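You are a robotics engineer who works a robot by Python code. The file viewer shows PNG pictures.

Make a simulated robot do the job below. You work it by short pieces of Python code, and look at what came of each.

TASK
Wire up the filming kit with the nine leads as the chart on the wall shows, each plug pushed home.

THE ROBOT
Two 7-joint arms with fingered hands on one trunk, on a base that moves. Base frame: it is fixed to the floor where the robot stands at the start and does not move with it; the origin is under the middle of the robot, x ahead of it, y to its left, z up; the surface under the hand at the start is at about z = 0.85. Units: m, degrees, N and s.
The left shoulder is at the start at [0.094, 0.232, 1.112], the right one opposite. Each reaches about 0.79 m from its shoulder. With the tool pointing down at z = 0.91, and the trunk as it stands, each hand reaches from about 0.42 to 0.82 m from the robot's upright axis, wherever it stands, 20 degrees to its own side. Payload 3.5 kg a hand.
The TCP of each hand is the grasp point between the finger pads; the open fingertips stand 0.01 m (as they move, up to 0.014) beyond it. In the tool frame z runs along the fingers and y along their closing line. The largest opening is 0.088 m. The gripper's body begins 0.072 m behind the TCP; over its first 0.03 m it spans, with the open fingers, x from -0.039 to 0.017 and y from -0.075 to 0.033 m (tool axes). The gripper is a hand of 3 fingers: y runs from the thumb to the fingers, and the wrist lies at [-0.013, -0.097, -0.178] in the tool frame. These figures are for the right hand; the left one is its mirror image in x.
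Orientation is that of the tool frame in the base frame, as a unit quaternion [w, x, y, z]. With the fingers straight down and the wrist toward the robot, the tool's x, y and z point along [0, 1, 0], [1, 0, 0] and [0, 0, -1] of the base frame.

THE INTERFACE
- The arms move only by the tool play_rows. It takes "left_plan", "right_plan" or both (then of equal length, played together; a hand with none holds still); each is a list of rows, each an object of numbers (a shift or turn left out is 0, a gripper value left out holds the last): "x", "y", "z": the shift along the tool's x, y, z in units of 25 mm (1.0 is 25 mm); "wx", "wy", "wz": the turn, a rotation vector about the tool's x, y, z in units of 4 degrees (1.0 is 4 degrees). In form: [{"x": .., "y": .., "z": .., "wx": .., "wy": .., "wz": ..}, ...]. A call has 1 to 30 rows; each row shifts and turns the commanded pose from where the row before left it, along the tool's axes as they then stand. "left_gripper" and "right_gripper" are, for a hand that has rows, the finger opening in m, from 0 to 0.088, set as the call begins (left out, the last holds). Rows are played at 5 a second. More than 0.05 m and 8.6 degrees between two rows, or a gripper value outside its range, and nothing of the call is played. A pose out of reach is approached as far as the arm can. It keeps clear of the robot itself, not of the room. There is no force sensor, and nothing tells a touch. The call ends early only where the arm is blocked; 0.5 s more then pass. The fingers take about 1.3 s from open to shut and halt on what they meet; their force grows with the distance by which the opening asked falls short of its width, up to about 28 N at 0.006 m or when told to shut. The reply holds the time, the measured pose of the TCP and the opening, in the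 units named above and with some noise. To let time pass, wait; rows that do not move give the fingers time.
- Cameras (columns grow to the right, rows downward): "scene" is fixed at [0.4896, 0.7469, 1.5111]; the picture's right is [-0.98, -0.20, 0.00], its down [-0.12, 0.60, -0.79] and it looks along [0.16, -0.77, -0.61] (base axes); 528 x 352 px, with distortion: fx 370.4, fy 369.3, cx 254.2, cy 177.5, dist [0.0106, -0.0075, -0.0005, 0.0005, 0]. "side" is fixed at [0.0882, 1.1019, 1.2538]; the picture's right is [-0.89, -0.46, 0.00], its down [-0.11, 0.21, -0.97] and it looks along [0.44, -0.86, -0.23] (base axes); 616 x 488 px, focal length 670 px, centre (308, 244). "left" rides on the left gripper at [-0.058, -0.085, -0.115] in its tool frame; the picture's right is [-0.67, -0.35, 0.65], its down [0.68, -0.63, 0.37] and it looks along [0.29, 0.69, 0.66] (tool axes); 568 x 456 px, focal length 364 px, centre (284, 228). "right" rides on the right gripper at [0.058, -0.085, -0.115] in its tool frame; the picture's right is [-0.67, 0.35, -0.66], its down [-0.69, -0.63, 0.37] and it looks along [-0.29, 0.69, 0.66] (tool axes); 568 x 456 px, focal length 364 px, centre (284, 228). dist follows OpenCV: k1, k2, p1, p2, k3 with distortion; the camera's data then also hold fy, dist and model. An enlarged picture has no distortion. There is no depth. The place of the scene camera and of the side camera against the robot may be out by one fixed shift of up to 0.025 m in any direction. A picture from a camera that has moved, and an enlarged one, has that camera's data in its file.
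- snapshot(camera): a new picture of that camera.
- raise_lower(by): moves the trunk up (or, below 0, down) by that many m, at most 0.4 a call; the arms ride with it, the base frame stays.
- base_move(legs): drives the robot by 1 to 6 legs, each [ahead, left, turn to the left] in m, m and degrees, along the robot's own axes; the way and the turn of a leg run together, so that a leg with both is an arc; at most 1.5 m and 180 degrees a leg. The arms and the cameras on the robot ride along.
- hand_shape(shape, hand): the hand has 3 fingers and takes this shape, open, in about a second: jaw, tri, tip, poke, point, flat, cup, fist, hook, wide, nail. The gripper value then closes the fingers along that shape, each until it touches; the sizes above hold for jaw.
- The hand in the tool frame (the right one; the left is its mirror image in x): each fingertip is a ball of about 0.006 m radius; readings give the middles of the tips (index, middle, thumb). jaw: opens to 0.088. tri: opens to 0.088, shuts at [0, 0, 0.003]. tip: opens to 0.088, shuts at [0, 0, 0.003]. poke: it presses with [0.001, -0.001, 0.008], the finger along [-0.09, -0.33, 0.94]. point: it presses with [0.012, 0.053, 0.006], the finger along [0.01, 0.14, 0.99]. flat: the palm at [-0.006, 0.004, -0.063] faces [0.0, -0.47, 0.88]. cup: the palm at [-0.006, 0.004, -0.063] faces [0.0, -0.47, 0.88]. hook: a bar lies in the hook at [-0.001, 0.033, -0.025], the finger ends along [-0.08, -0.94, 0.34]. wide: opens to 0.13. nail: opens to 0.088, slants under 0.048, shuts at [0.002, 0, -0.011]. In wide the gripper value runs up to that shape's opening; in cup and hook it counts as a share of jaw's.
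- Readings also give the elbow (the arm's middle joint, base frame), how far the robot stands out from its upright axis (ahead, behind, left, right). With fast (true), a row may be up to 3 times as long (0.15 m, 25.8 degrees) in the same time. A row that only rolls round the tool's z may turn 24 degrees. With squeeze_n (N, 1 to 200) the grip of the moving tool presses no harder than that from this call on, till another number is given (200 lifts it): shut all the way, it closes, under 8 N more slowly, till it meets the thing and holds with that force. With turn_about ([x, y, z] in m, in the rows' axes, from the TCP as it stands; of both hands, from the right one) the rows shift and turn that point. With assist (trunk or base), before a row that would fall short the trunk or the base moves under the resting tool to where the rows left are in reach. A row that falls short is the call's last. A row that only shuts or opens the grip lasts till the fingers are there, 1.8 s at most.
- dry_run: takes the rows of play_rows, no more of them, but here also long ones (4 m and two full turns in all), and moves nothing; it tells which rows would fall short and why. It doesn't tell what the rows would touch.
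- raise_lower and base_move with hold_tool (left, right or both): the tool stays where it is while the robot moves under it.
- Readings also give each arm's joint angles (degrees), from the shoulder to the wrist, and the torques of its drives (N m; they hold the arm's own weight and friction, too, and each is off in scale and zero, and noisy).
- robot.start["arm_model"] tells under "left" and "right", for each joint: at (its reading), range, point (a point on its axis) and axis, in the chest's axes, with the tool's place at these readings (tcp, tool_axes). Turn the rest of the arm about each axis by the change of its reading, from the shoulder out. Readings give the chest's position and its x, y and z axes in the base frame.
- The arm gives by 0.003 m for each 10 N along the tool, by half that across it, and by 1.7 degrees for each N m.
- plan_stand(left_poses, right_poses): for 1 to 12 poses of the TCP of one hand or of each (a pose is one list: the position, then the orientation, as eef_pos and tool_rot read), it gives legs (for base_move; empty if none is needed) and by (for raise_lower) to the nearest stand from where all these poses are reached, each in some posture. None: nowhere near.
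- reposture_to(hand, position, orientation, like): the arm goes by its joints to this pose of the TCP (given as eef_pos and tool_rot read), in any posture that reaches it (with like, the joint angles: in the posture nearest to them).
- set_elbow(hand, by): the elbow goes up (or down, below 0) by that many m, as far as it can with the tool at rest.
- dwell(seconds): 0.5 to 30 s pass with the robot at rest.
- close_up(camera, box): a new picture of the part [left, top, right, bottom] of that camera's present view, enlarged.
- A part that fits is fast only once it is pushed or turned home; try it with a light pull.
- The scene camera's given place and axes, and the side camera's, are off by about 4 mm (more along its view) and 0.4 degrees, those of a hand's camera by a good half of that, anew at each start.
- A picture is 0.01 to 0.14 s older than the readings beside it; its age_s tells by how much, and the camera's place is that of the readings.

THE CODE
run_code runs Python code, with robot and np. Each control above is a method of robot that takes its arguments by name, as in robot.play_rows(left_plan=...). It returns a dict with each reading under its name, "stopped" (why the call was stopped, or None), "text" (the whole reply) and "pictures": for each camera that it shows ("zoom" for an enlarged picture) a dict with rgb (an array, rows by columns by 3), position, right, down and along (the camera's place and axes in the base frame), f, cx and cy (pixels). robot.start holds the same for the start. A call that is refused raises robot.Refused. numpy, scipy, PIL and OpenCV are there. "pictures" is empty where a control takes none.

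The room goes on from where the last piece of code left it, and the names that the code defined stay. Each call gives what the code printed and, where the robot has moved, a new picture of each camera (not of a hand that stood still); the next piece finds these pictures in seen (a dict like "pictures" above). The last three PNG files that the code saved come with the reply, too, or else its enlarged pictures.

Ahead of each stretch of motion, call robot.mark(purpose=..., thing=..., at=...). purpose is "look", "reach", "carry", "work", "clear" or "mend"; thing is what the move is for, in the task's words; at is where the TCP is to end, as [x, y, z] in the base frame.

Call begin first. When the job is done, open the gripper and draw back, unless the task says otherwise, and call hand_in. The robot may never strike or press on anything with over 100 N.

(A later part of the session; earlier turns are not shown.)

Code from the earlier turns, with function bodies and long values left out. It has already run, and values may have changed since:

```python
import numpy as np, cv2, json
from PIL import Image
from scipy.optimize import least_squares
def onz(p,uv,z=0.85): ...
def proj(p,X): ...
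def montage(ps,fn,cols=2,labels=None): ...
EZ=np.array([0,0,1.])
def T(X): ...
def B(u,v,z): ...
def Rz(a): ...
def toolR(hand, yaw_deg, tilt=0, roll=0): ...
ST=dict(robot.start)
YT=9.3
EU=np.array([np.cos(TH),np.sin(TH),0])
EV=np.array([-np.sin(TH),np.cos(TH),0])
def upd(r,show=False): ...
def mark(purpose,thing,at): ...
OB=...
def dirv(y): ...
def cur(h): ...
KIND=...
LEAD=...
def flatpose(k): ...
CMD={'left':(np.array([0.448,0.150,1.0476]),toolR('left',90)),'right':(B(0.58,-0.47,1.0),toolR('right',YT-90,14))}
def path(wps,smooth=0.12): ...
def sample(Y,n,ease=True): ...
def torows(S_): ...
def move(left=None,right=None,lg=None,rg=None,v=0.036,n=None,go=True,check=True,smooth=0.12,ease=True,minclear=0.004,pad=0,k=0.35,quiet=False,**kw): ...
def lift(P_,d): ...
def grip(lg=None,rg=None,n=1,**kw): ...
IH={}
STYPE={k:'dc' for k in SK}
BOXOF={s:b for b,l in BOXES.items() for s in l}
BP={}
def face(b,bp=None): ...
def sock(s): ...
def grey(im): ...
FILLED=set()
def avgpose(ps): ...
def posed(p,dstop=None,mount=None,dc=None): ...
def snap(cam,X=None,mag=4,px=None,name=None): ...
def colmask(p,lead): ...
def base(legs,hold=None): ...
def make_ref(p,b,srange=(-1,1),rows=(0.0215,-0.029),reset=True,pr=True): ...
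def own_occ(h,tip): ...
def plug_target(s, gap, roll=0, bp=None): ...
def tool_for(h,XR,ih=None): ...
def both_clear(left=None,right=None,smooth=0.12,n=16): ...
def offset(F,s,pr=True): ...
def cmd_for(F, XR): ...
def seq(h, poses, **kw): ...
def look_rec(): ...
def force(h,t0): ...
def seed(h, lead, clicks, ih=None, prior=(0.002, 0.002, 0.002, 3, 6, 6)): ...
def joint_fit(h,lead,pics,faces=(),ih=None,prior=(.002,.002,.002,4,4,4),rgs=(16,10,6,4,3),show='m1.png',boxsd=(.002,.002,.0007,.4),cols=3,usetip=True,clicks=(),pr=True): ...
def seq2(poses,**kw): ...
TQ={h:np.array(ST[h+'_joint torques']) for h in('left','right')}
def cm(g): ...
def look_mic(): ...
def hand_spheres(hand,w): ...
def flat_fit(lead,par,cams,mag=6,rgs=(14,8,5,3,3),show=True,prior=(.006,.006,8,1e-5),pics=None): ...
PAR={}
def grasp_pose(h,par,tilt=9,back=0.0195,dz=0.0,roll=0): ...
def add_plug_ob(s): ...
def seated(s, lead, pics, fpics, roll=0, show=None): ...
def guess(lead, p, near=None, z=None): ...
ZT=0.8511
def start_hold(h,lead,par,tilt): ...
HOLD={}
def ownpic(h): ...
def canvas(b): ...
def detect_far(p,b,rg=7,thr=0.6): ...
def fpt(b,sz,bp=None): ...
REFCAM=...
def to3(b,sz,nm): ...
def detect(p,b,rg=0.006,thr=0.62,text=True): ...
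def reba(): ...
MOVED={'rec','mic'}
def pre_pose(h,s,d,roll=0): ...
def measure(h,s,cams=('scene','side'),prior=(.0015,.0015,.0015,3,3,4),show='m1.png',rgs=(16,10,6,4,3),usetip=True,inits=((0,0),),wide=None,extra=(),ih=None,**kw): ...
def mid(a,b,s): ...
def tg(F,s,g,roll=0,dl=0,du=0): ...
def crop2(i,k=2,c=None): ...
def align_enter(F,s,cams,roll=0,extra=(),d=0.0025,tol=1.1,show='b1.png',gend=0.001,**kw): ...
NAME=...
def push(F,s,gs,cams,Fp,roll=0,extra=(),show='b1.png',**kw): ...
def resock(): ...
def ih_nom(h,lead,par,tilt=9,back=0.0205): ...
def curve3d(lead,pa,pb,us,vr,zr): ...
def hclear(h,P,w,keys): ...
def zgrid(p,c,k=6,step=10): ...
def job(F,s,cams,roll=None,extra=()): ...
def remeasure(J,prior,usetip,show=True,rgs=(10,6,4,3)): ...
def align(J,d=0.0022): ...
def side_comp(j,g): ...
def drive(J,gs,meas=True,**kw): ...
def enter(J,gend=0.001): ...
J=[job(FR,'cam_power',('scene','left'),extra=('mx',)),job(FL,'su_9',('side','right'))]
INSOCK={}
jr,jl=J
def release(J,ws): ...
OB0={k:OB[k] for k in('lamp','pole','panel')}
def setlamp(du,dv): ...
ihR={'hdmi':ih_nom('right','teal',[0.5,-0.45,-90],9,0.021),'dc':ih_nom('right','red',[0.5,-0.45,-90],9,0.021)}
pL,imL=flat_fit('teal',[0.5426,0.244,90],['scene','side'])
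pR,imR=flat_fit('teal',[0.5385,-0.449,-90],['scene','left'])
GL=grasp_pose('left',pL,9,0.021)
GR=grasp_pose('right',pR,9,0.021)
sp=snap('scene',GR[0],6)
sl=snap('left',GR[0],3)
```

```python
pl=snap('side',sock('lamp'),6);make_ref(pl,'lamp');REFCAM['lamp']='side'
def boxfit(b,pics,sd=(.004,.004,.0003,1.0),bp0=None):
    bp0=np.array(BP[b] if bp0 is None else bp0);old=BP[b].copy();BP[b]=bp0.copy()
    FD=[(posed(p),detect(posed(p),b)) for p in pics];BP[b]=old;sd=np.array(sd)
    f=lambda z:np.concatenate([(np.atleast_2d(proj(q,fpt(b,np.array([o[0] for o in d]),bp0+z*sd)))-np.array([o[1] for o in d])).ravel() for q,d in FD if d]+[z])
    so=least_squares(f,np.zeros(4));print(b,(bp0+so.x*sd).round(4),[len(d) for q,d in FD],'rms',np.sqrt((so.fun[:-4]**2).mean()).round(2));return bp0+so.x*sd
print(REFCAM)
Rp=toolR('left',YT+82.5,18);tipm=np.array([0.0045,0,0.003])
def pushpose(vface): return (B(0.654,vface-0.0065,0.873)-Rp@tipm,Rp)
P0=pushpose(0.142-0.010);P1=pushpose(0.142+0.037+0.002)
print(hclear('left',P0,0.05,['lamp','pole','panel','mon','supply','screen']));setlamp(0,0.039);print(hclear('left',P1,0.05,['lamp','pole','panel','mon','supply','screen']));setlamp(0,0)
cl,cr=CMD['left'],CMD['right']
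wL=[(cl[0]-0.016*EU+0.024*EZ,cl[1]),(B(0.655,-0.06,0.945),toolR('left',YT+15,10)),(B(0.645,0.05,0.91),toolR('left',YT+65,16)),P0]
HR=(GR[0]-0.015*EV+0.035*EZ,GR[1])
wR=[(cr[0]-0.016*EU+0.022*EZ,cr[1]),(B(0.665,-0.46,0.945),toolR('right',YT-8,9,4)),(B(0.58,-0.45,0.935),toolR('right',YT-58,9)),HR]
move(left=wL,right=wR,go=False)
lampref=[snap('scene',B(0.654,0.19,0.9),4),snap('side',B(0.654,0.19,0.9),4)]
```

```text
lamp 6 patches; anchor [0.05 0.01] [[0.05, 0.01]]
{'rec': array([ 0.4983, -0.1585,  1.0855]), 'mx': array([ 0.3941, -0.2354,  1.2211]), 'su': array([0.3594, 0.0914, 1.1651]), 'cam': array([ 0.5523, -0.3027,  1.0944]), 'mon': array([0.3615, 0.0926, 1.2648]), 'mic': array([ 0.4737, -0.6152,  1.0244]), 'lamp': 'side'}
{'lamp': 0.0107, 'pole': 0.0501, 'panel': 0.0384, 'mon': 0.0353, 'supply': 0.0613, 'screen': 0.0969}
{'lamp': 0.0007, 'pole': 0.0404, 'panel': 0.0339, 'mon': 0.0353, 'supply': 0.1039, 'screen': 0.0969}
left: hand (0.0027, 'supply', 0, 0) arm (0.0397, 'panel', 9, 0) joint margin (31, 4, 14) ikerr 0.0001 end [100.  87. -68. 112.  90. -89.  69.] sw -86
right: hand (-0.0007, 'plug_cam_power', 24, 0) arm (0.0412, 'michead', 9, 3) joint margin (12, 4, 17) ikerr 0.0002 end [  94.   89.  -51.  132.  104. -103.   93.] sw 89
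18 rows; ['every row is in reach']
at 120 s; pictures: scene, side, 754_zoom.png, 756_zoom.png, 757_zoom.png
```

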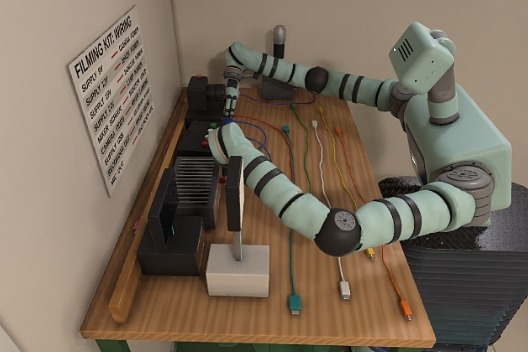

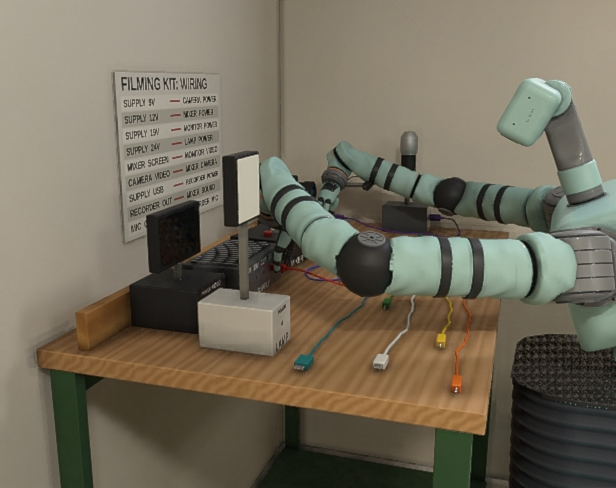

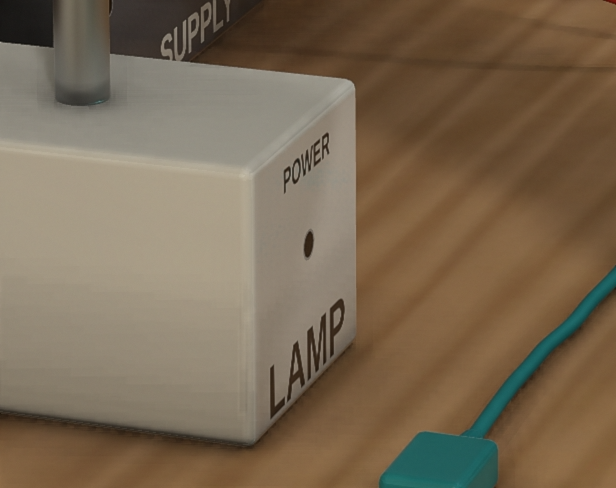

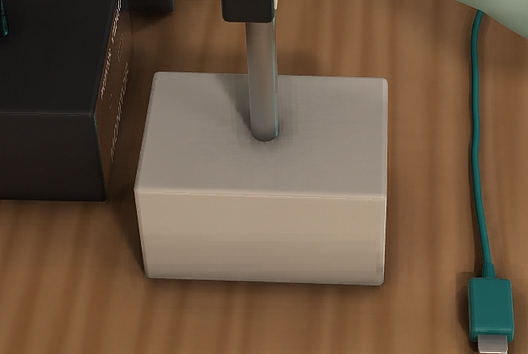

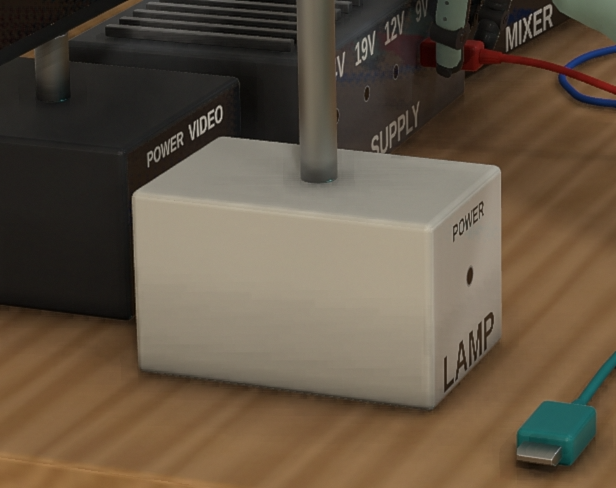

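```python
REFCAM['lamp']=np.array(posed(pl)['position'])
mark('reach','lamp, to slide it clear of the monitor sockets',P0[0])
r=move(left=wL,right=wR,lg=0.05,minclear=-0.001)
if r:
    a=snap('scene',B(0.654,0.15,0.9),4);b=snap('left',px=(300,300),mag=1.2)
    pR,imR=flat_fit('teal',PAR['tealR'],['right','scene']);montage([a,b,imR[0],snap('right',GR[0],2)],'b2.png',2)
```

```text
left: hand (0.0022, 'supply', 0, 0) arm (0.0397, 'panel', 9, 0) joint margin (31, 4, 14) ikerr 0.0001 end [100.  87. -68. 112.  90. -89.  69.] sw -86
right: hand (-0.0007, 'plug_cam_power', 24, 0) arm (0.0412, 'michead', 9, 3) joint margin (12, 4, 17) ikerr 0.0002 end [  94.   89.  -51.  132.  104. -103.   93.] sw 89
18 rows; ['every row is in reach']
left at [0.6527 0.1196 0.8749] err mm [-0.6 -0.7  0.4] deg 0.27 w 0.0485 q [98.2, 87.7, -65.2, 112.5, 90.8, -90.4, 68.6] elbow [0.3468 0.2938 1.0397]
right at [ 0.537  -0.4451  0.8953] err mm [ 0.6 -1.1 -0.3] deg 0.3 w 0.0173 q [93.6, 88.6, -49.8, 132.6, 104.5, -104.3, 93.1] elbow [ 0.2968 -0.6816  1.0368]
teal [  0.5385  -0.4501 -85.3909] [102, 23]
at 125 s; pictures: scene, right, left, side, b2.png
```

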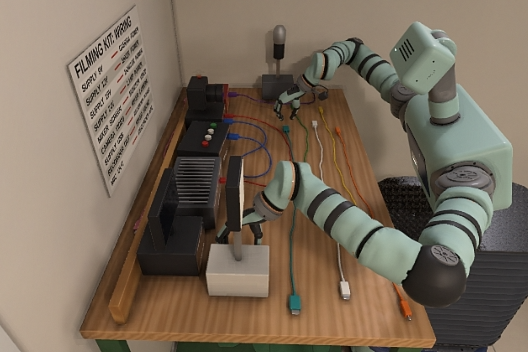

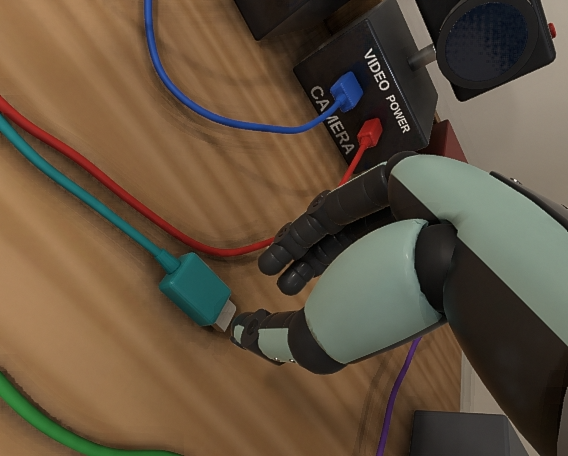

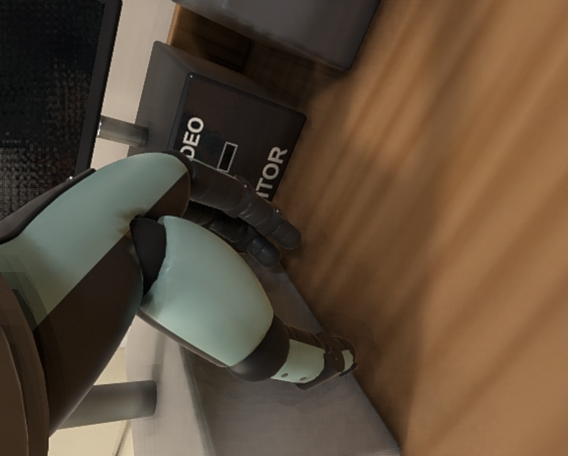

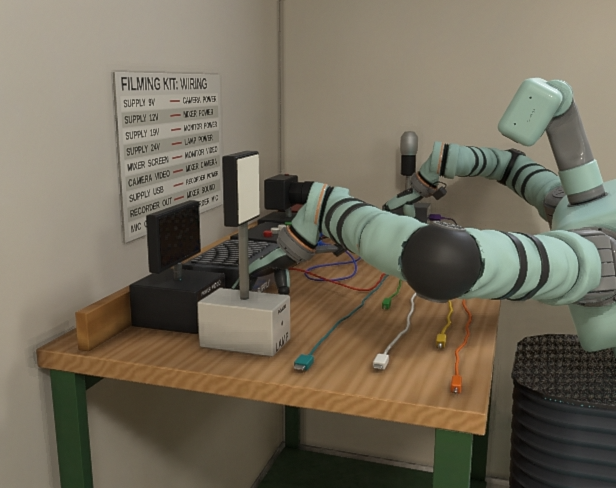

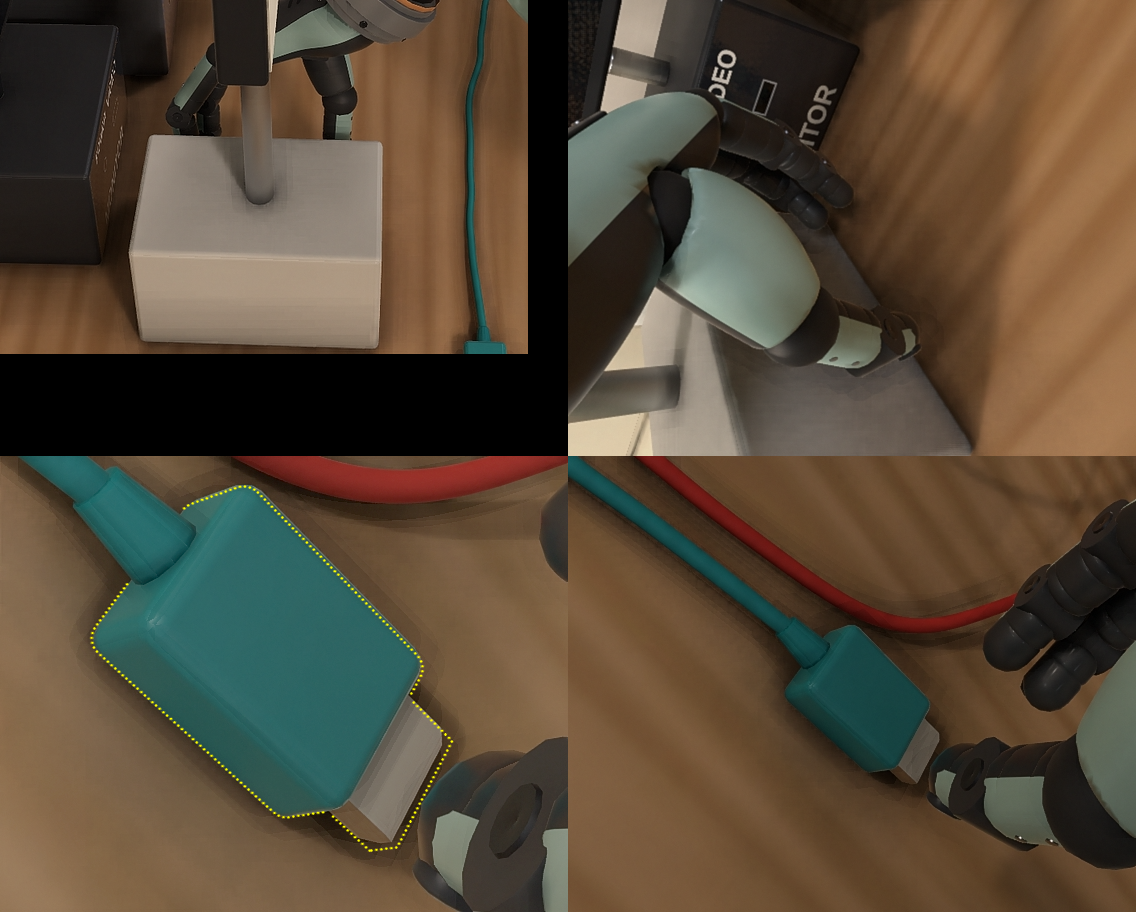

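```python
TQ['left']=np.array(ST['left_joint torques'])
mark('work','lamp, slid 3.7 cm clear of the monitor sockets',P1[0])
seq2({'left':[mid(CMD['left'],P1,s) for s in(0.15,0.33,0.52,0.71,0.88,1.0)]})
a=snap('scene',B(0.654,0.19,0.9),4);b=snap('side',B(0.654,0.19,0.9),4);montage([a,b],'b2.png',2)
q=posed(snap('right',GR[0],2));M=colmask(q,'red')>0.5;ys,xs=np.nonzero(M);X=np.array([T(onz(q,(x,y),ZT+0.003)) for x,y in zip(xs[::15],ys[::15])])
for v in np.arange(-0.46,-0.39,0.01):
    m=abs(X[:,1]-v)<0.002
    if m.any(): print(round(v,3),X[m,0].mean().round(4))
```

```text
left reading minus command mm [ 0.5 -2.8  0.5] deg 0.22 w 0.0506 force [-1.8 10.1  0.4]
-0.45 0.5898
-0.44 0.5717
-0.43 0.5608
-0.42 0.5543
-0.41 0.5499
-0.4 0.547
-0.39 0.5444
at 126 s; pictures: scene, left, side, b2.png
```

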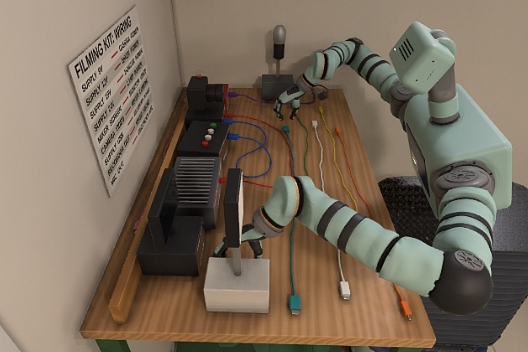

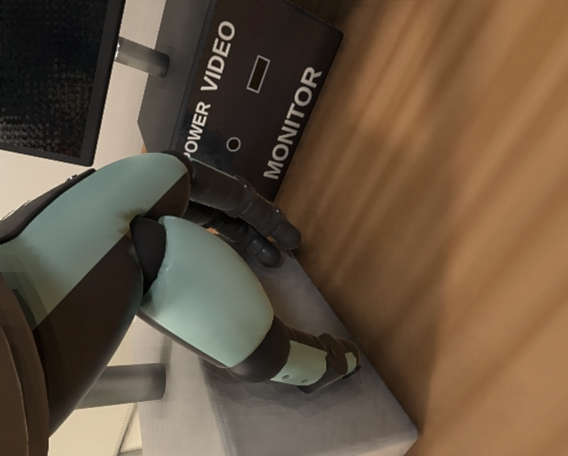

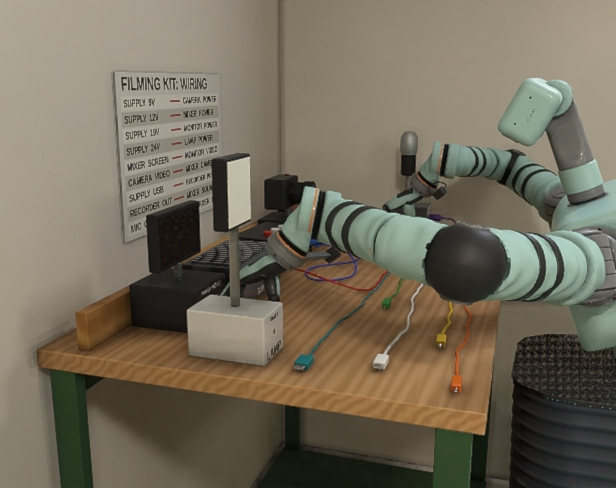

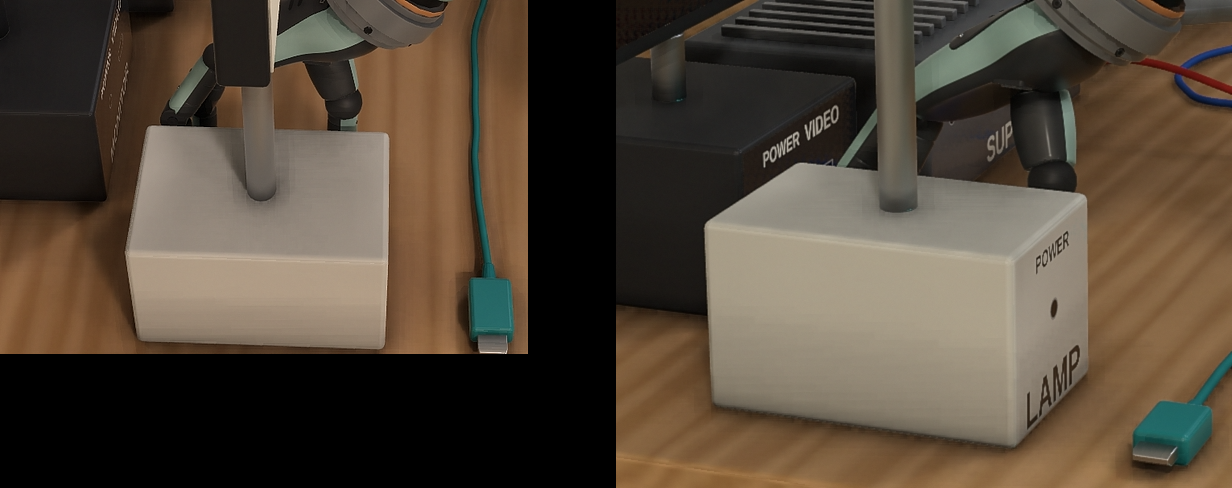

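```python
c0=[T(onz(posed(lampref[0]),c,0.924)) for c in((155,71),(387,79),(135,188),(386,195))];c1=[T(onz(posed(a),c,0.924)) for c in((147,126),(389,133),(126,251),(388,259))]
print(np.round(c0,4),np.round(c1,4),(np.array(c1)-c0).round(4))
d=(np.array(c1)-c0).mean(0);LAMP0=BP['lamp'].copy()
bp=boxfit('lamp',[snap('side',B(0.593,0.18+d[1],0.891),6)],sd=(.001,.001,.0003,.5),bp0=BP['lamp']+[d[0],d[1],0,0])
```

```text
[[0.7121 0.144  0.924 ]
 [0.5937 0.1456 0.924 ]
 [0.7124 0.217  0.924 ]
 [0.594  0.2172 0.924 ]] [[0.7116 0.1798 0.924 ]
 [0.5926 0.1803 0.924 ]
 [0.7117 0.2519 0.924 ]
 [0.593  0.2523 0.924 ]] [[-0.0006  0.0357  0.    ]
 [-0.0011  0.0347  0.    ]
 [-0.0007  0.0349  0.    ]
 [-0.001   0.0351  0.    ]]
lamp [ 0.5924  0.215   0.891  -0.0142] [3] rms 0.06
at 126 s; pictures: 775_zoom.png
```

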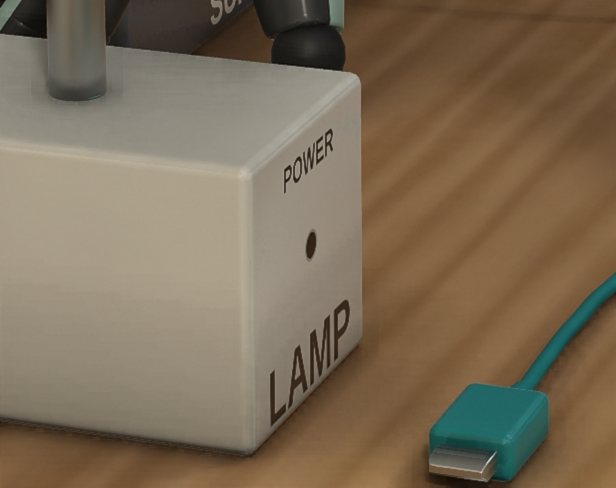

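```python
BP['lamp']=bp;MOVED.add('lamp');resock()
OB['lamp']=(0.592,0.713,0.178,0.253,0.85,0.924);OB['pole']=(0.645,0.661,0.207,0.223,0.92,1.05);OB['panel']=(0.640,0.664,0.173,0.258,1.043,1.144)
PAR['tealL']=np.array([0.542,0.2465,89.6]);PAR['tealR']=np.array([0.5383,-0.4502,-86.3])
GL=grasp_pose('left',PAR['tealL'],9,0.0212);GR=grasp_pose('right',PAR['tealR'],9,0.0212)
cl,cr=CMD['left'],CMD['right'];dR=dirv(PAR['tealR'][2]+YT)
wL=[(cl[0]-0.022*EV-0.012*EU+0.008*EZ,cl[1]),(B(0.575,0.135,0.895),toolR('left',YT+86,14)),(B(0.536,0.165,0.897),toolR('left',YT+89,10)),lift(GL,0.026),GL]
wR=[(GR[0]+0.017*dR+0.02*EZ,GR[1]),(GR[0]+0.017*dR+0.001*EZ,GR[1]),(GR[0]+0.008*dR,GR[1]),GR]
mark('reach','teal lead plugs',GL[0])
r=move(left=wL,right=wR,lg=0.031,rg=0.030,minclear=-0.006,smooth=0.07,pad=1,v=0.028,go=False)
S_=sample(path([cl]+wL,0.07)[0],16);print([hclear('left',P,0.031,['lamp'])['lamp'] for P in S_])
```

```text
left: hand (-0.0034, 'lamp', 0, 0) arm (0.0674, 'panel', 12, 0) joint margin (13, 4, 6) ikerr 0.0002 end [ 91. 121. -71. 127.  94. -62.  57.] sw -78
right: hand (0.1204, 'plug_cam_power', 6, 6) arm (0.0407, 'sidewall', 5, 6) joint margin (10, 4, 6) ikerr 0.0001 end [  90.   84.  -53.  134.   98. -104.   97.] sw 88
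11 rows; ['every row is in reach']
[-0.0034, 0.0007, 0.0094, 0.0187, 0.0221, 0.0248, 0.0274, 0.0261, 0.0183, 0.0117, 0.0101, 0.0084, 0.0065, 0.005, 0.0045, 0.0045, 0.0045]
at 126 s; pictures: scene, side
```

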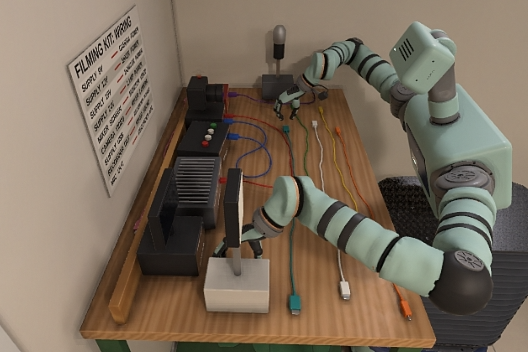

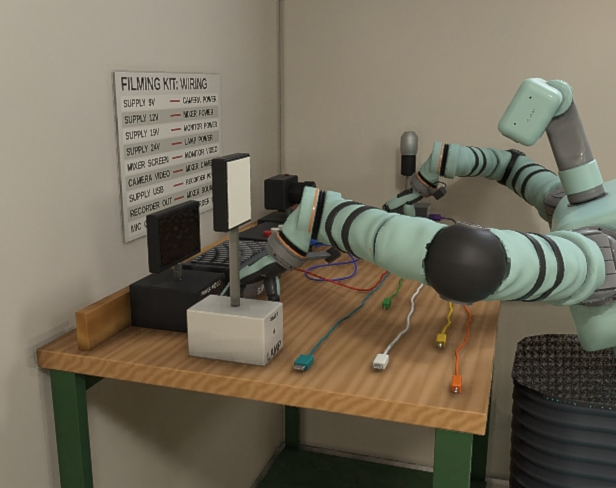

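```python
r=move(left=wL,right=wR,lg=0.031,rg=0.030,minclear=-0.006,smooth=0.07,pad=1,n=13)
def check_grasp(leads,pars,extra=()):
    out={};ims=[]
    for h,lead in leads.items():
        p,im=flat_fit(lead,pars[h],[h],prior=(.002,.002,3,1e-5));out[h]=p;ims+=im
        X,R=flatpose(KIND[LEAD[lead]])(list(p)+[0]);x,Rt=avgpose([CMD[h],cur(h)]);print(h,'front vs TCP (ahead,left,up) mm',(R.T@(X-x)*1000).round(1))
    montage(ims+list(extra),'b2.png',2);return out
if r: pp=check_grasp({'left':'teal','right':'teal'},{'left':PAR['tealL'],'right':PAR['tealR']},[crop2(snap('scene',GL[0],6)['rgb'],1.4),crop2(snap('scene',GR[0],6)['rgb'])])
```

```text
left: hand (-0.0034, 'lamp', 0, 0) arm (0.0674, 'panel', 12, 0) joint margin (12, 4, 8) ikerr 0.0001 end [ 91. 121. -72. 127.  94. -62.  57.] sw -78
right: hand (0.1205, 'plug_cam_power', 6, 7) arm (0.0407, 'sidewall', 5, 7) joint margin (10, 4, 7) ikerr 0.0001 end [  90.   84.  -53.  134.   98. -104.   97.] sw 88
13 rows; ['every row is in reach']
left at [0.5423 0.2259 0.8613] err mm [0.5 1.1 0.7] deg 0.24 w 0.0288 q [92.6, 121.5, -71.2, 127.6, 94.4, -63.9, 57.6] elbow [0.1839 0.332  1.0805]
right at [ 0.5374 -0.4271  0.8621] err mm [0.5 1.5 1.5] deg 0.09 w 0.0279 q [90.8, 85.1, -52.0, 134.5, 98.5, -103.6, 96.3] elbow [ 0.3128 -0.6815  1.014 ]
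teal [ 0.5417  0.2465 89.6702] [55]
left front vs TCP (ahead,left,up) mm [20.9  0.6 -4. ]
teal [  0.5404  -0.4475 -81.4798] [73]
right front vs TCP (ahead,left,up) mm [20.2  0.1 -4.5]
at 130 s; pictures: scene, right, left, side, b2.png
```

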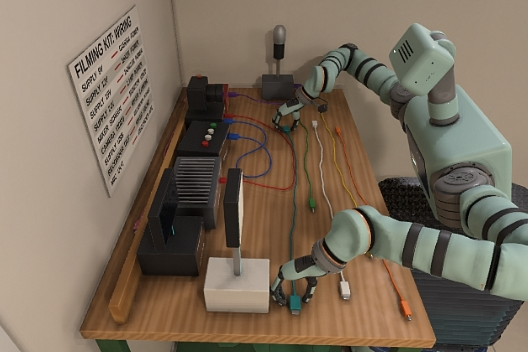

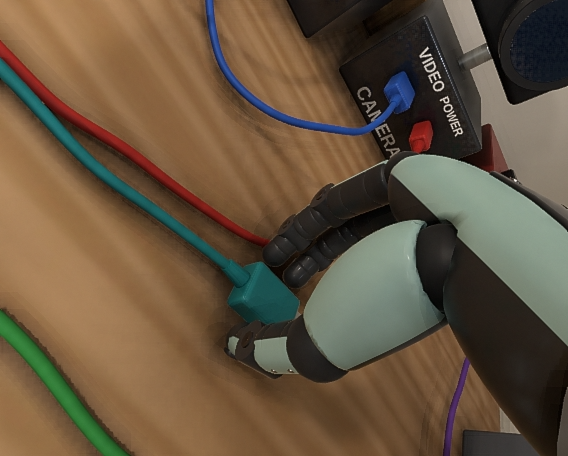

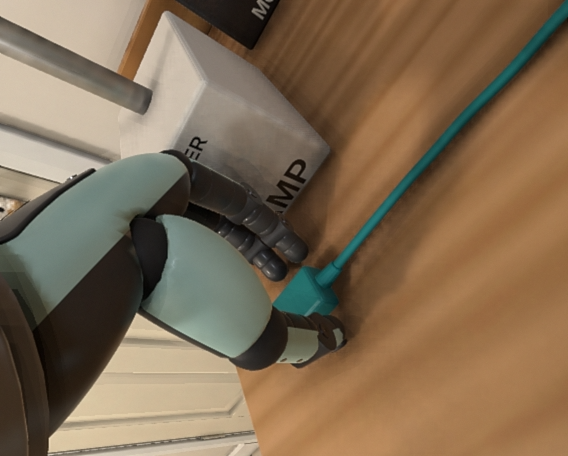

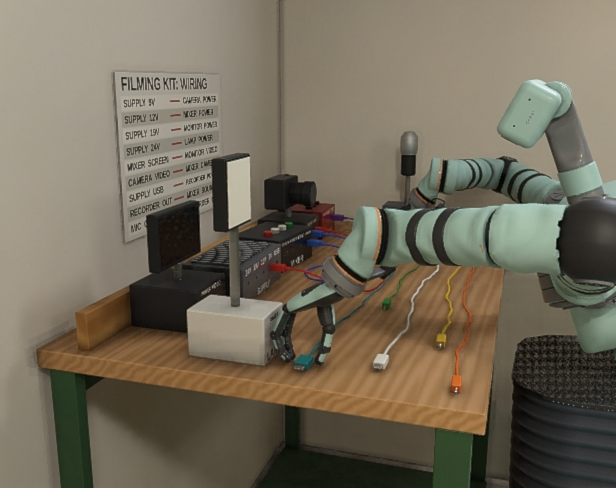

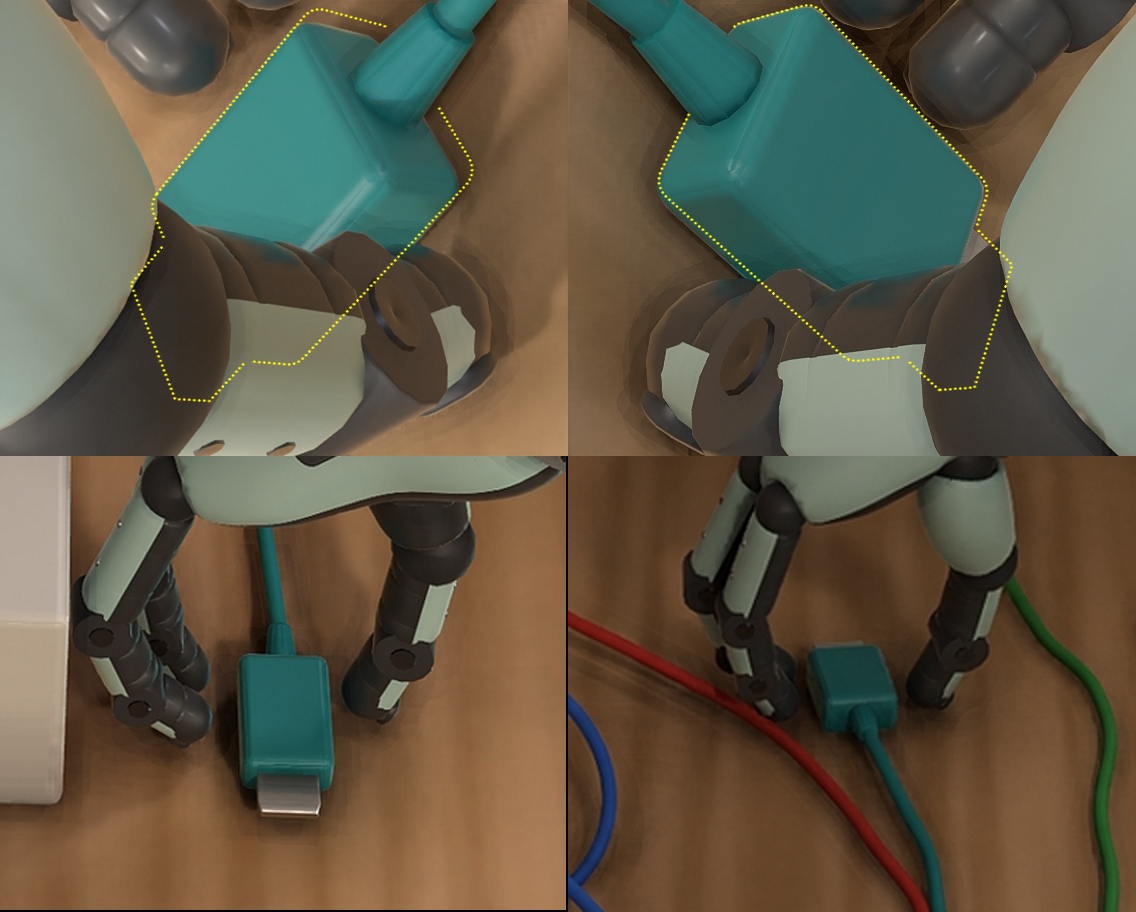

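```python
def close2(adj,n=4):
    a={}
    for h,(d,dyaw) in adj.items():
        P=(CMD[h][0]+d,Rz(dyaw)@CMD[h][1]);a[h+'_plan']=torows([CMD[h],P])+[{}]*(n-1);a[h+'_gripper']=0.0;CMD[h]=P
    upd(robot.play_rows(**a,squeeze_n=15))
    for h in adj: print(h,ST[h+'_width'],ST[h+'_fingertips'],T(cur(h)[0]))
pp['left'][1]+=0.0012
close2({'left':(0.0012*EV-0.0003*EZ,0),'right':(-0.001*EZ+0.0006*EV,3)})
start_hold('left','teal',pp['left'],9);start_hold('right','teal',pp['right'],9)
FL=joint_fit('left','teal',[ownpic('left'),snap('side',GL[0],6),snap('scene',GL[0],6)],prior=(.002,.002,.001,4,3,5),show=None)
FR=joint_fit('right','teal',[ownpic('right'),snap('scene',GR[0],6)],prior=(.002,.002,.001,4,3,5),show=None)
montage([FL['ims'][0],FR['ims'][0],crop2(FL['ims'][2],1.4),crop2(FR['ims'][1])],'b2.png',2)
Image.fromarray(snap('scene',B(0.56,-0.22,0.86),3)['rgb']).save('b1.png')
```

```text
left 0.0165 [[-0.004, 0.0142, 0.003], [0.0095, 0.015, 0.0029], [0.0001, -0.0137, 0.0026]] [0.542  0.2266 0.8615]
right 0.0167 [[0.0048, 0.0127, 0.0028], [-0.0089, 0.0129, 0.0032], [0.0004, -0.0149, 0.002]] [ 0.5365 -0.427   0.8616]
left left:50pts med0.36; side:53pts med0.41; scene:56pts med0.48
  in hand: front mm [21.2 -0.5 -3.5] roll/pitch-down/yaw [ 1.3 -1.9  2.6] maxprior 0.6 los 0.6 score 128
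right right:69pts med0.60; scene:18pts med0.33
  in hand: front mm [19.1 -0.4 -4.4] roll/pitch-down/yaw [-1.2  2.7  2.2] maxprior 0.2 los -0.4 score 66
at 131 s; pictures: scene, right, left, side, b2.png, b1.png
```

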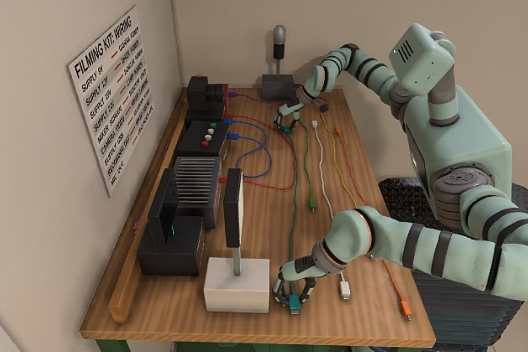

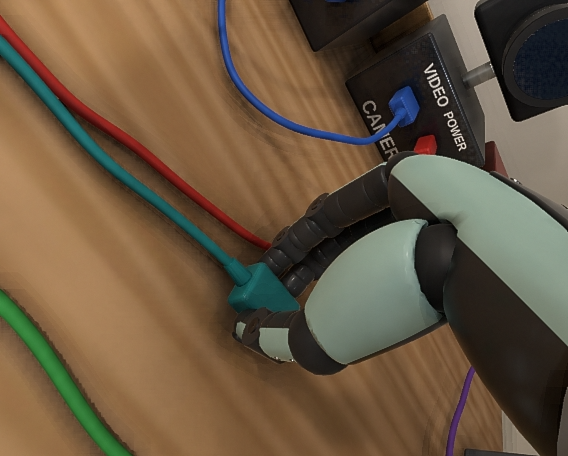

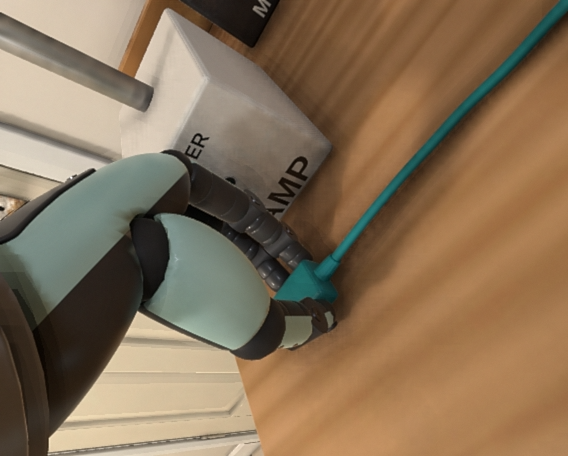

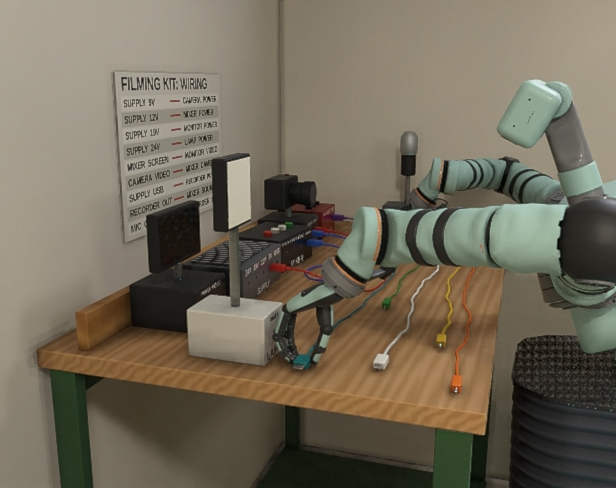

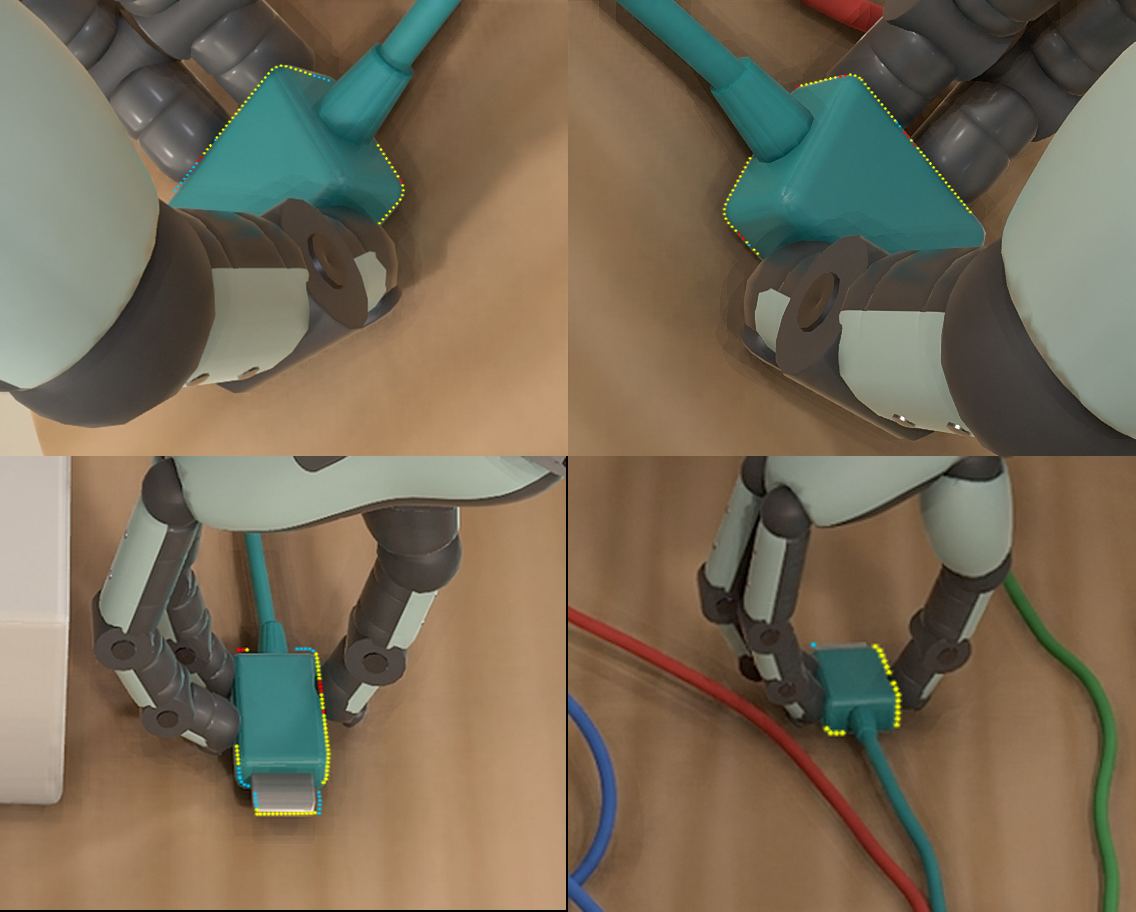

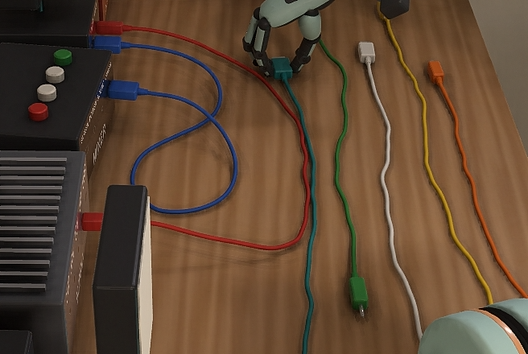

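```python
IH['left']=FL['ih'];IH['right']=FR['ih']
cl,cr=CMD['left'],CMD['right'];PL=pre_pose('left','mx_screen',0.007,0);c,n_,l_=face('mx')
wL=[(cl[0]-0.012*EV-0.004*EU+0.03*EZ,cl[1]),(B(0.535,0.12,0.93),toolR('left',YT+78,9)),(B(0.575,-0.06,0.945),toolR('left',YT+42,9)),(B(0.635,-0.185,0.928),toolR('left',YT+6,9)),(PL[0]-0.02*n_+0.006*EZ,PL[1]),PL]
wR=[(cr[0]+0.03*EZ,cr[1]),(B(0.585,-0.44,0.935),toolR('right',YT-50,9))]
mark('carry','teal lead plug to MIXER SCREEN',PL[0]);print(both_clear(wL,wR))
r=move(left=wL,right=wR,pad=1,smooth=0.08)
if r:
    for h in CMD: TQ[h]=np.array(ST[h+'_joint torques'])
    FL=measure('left','mx_screen',cams=('scene','side','right'),extra=('su',),prior=(.0015,.0015,.0015,3,3,3),show=None,inits=((0,0),(2,0),(0,-3)))
    def showF(G,fn='b1.png'): montage([cv2.resize(i if p['cam'] in CMD else crop2(i),(426,342),interpolation=cv2.INTER_AREA) for i,p in zip(G['ims'],G['pics'])],fn,2 if len(G['pics'])!=3 else 3)
    showF(FL)
```

```text
(0.172, 14)
left: hand (0.0086, 'lamp', 6, 0) arm (0.0673, 'table', 1, 20) joint margin (13, 4, 4) ikerr 0.0000 end [107.  34. -50.  56. 131. -96. -25.] sw -109
right: hand (0.0992, 'plug_cam_video', 2, 21) arm (0.0445, 'sidewall', 5, 13) joint margin (10, 4, 0) ikerr 0.0002 end [ 87.  85. -38. 113. 116. -87.  33.] sw 101
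21 rows; ['every row is in reach']
left at [ 0.6941 -0.2079  0.8972] err mm [0.7 0.3 2.3] deg 0.17 w 0.0158 q [107.0, 35.1, -50.9, 58.2, 131.9, -94.6, -24.6] elbow [0.4832 0.0728 0.9914]
right at [ 0.5848 -0.4413  0.934 ] err mm [-0.2 -1.3 -1. ] deg 0.18 w 0.0154 q [87.2, 85.7, -37.5, 114.0, 116.4, -87.2, 33.7] elbow [ 0.3062 -0.682   1.0176]
left left:62pts med0.53; scene:40pts med0.55; side:49pts med0.35; right:2pts med1.34; left/mx:1f rms0.05; scene/mx:4f rms0.19; side/mx:2f rms0.12; right/mx:6f rms0.13; scene/su:2f rms0.23; side/su:10f rms0.18
  in hand: front mm [20.6 -0.7 -5.3] roll/pitch-down/yaw [2.4 2.6 1.2] maxprior 0.5 los -1.0 score 116 [114, 116, 115]
  tip vs mx_screen: depth -7.70 left 0.57 up -1.21 mm | yaw -1.4 pitch-up -4.3 roll 1.1 | sd [0.22 0.29 0.23 0.38 0.33 0.49]
at 136 s; pictures: scene, right, left, side, b1.png
```

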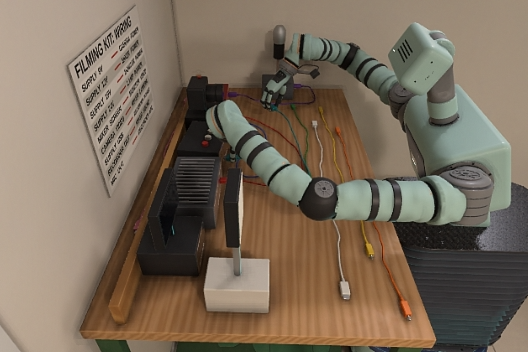

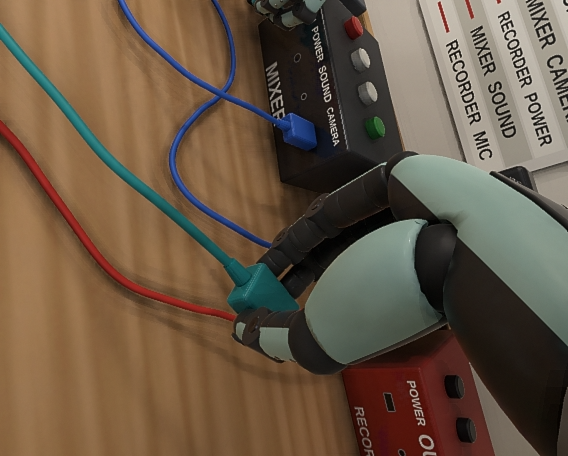

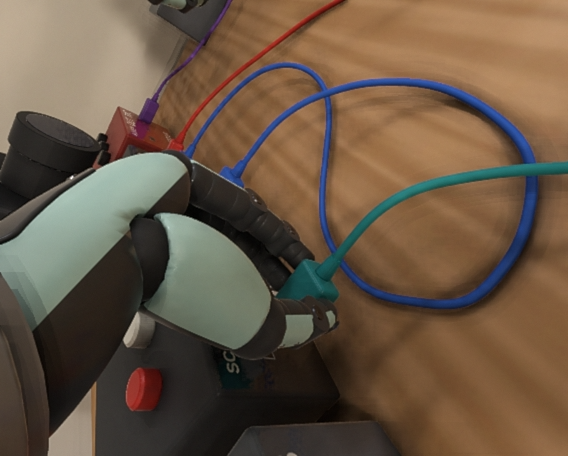

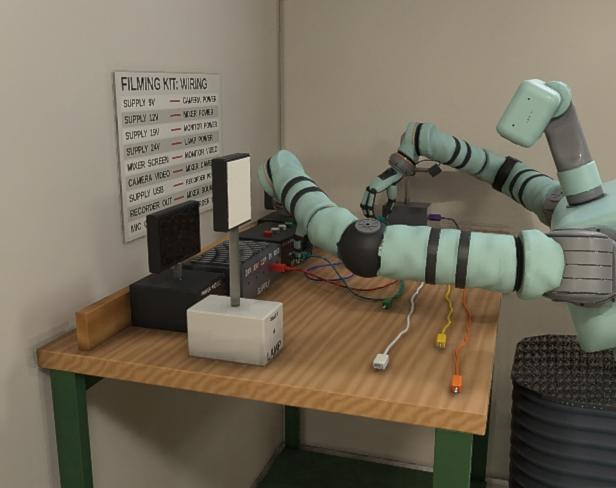

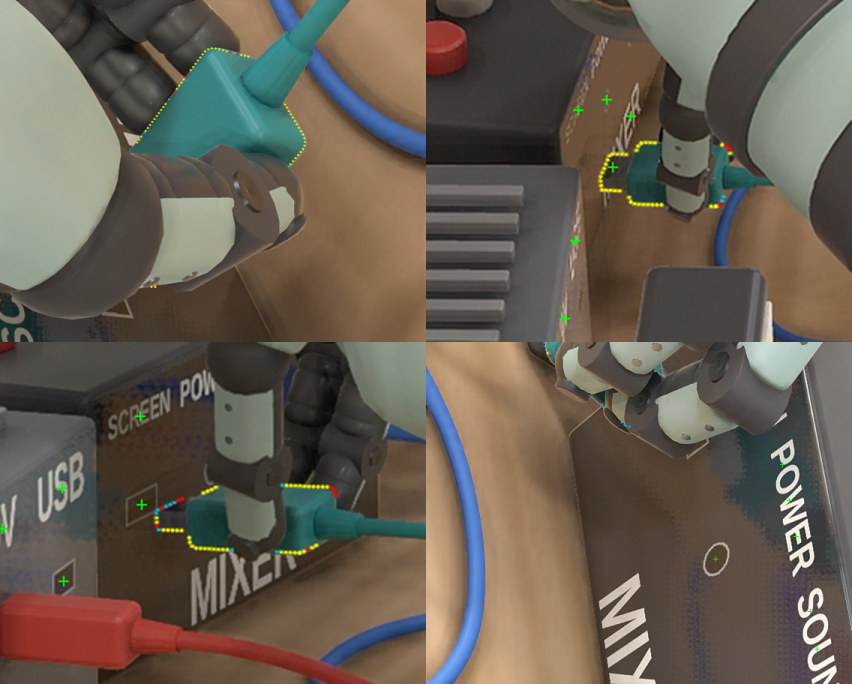

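```python
def ok_aligned(J,tol=1.3): return all(max(abs(j['G']['off'][1]),abs(j['G']['off'][2]))<tol for j in J)
def press(J,g1=-0.006,show=True):
    for j in J: INSOCK[j['h']]=j['s']
    drive(J,(g1/3,2*g1/3,g1),show=show)
def trim(J,dg=-0.002,show=True):
    P={}
    for j in J:
        o=j['G']['off'];a0=(j['g'],side_comp(j,j['g']),j.get('du',0))
        j['dl']=j.get('dl',0)+np.clip(o[3]/2.4,-2.5,2.5)/1000;j['du']=j.get('du',0)+np.clip(o[4]/2.2,-2.5,2.5)/1000;j['g']+=dg(j) if callable(dg) else dg
        a1=(j['g'],side_comp(j,j['g']),j['du']);P[j['h']]=[tg(j['F'],j['s'],a[0],j['roll'],a[1],a[2]) for a in(np.add(np.multiply(a0,.45),np.multiply(a1,.55)),a1)];print(j['h'],'to',np.round(a1,4))
    seq2(P);remeasure(J,(.002,.001,.001,2,2,2),False,rgs=(16,10,6,4,3),show=show)
def ease(J,gend=lambda j:-0.0015,show=True,pull=True):
    # let the push off and end with a light pull, taking the side shifts back in step
    mark('work','light pull on '+' and '.join(f"{HOLD[j['h']]} plug in {NAME[j['s']]}" for j in J),tg(J[0]['F'],J[0]['s'],gend(J[0]),J[0]['roll'])[0]);P={}
    for j in J:
        a0=np.array([j['g'],side_comp(j,j['g']),j.get('du',0)]);a1=np.array([gend(j),j.get('dl0',0),0.25*j.get('du',0)])
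        P[j['h']]=[tg(j['F'],j['s'],a[0],j['roll'],a[1],a[2]) for a in(0.5*(a0+a1),a1)];j['g']=a1[0]
    seq2(P);remeasure(J,(.003,.001,.001,2,2,2),False,rgs=(16,10,6,4,3),show=show)
J=[job(FL,'mx_screen',('scene','side'),extra=('su',))]
align(J)
if ok_aligned(J):
    enter(J)
    if J[0]['G']['off'][0]>2.5: press(J,-0.007)
```

```text
left reading minus command mm [ 1.1 -1.  -0.4] deg 0.09 w 0.0158 force [-0.1 -0.1  0.2]
left left:62pts med0.67; scene:41pts med0.59; side:53pts med0.47; scene/mx:2f rms0.14; side/mx:1f rms0.05; scene/su:2f rms0.24; side/su:10f rms0.19
  in hand: front mm [20.5 -0.6 -5.2] roll/pitch-down/yaw [2.8 2.9 1. ] maxprior 0.4 los -1.0 score 115 
  tip vs mx_screen: depth -2.10 left 0.21 up -0.37 mm | yaw -0.3 pitch-up -0.4 roll 0.5 | sd [0.38 0.77 0.4  0.43 0.33 0.49]
  box [ 0.7246 -0.271   0.8908 -6.0123]
left reading minus command mm [-3.1 -0.9  0.2] deg 0.3 w 0.0157 force [ 9.   0.  -0.3]
left left:61pts med0.40; scene:25pts med0.47; side:35pts med0.23; scene/mx:1f rms0.40; side/mx:1f rms0.29; scene/su:3f rms0.44; side/su:10f rms0.20
  in hand: front mm [18.3  0.3 -5.9] roll/pitch-down/yaw [2.3 4.2 4.4] maxprior 0.6 los -0.7 score 93 
  tip vs mx_screen: depth 3.07 left 0.29 up -0.45 mm | yaw 3.5 pitch-up -1.5 roll -0.4 | sd [0.44 0.91 0.43 0.63 0.4  0.61]
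  box [ 0.7242 -0.2708  0.8908 -6.1594]
left reading minus command mm [-3.5  0.4  0.7] deg 0.3 w 0.0154 force [11.4 -1.5 -0.1]
left left:60pts med0.52; scene:22pts med0.38; side:35pts med0.34; scene/su:3f rms0.43; side/su:10f rms0.19
  in hand: front mm [17.4  0.5 -6.3] roll/pitch-down/yaw [2.2 4.9 5.8] maxprior 0.9 los -0.9 score 92 
  tip vs mx_screen: depth 10.45 left 0.92 up -0.42 mm | yaw 4.9 pitch-up -2.2 roll -0.5 | sd [2.16 0.29 0.22 0.62 0.39 0.63]
  box [ 0.724  -0.2687  0.8906 -6.1415]
at 139 s; pictures: scene, left, side, b1.png
```

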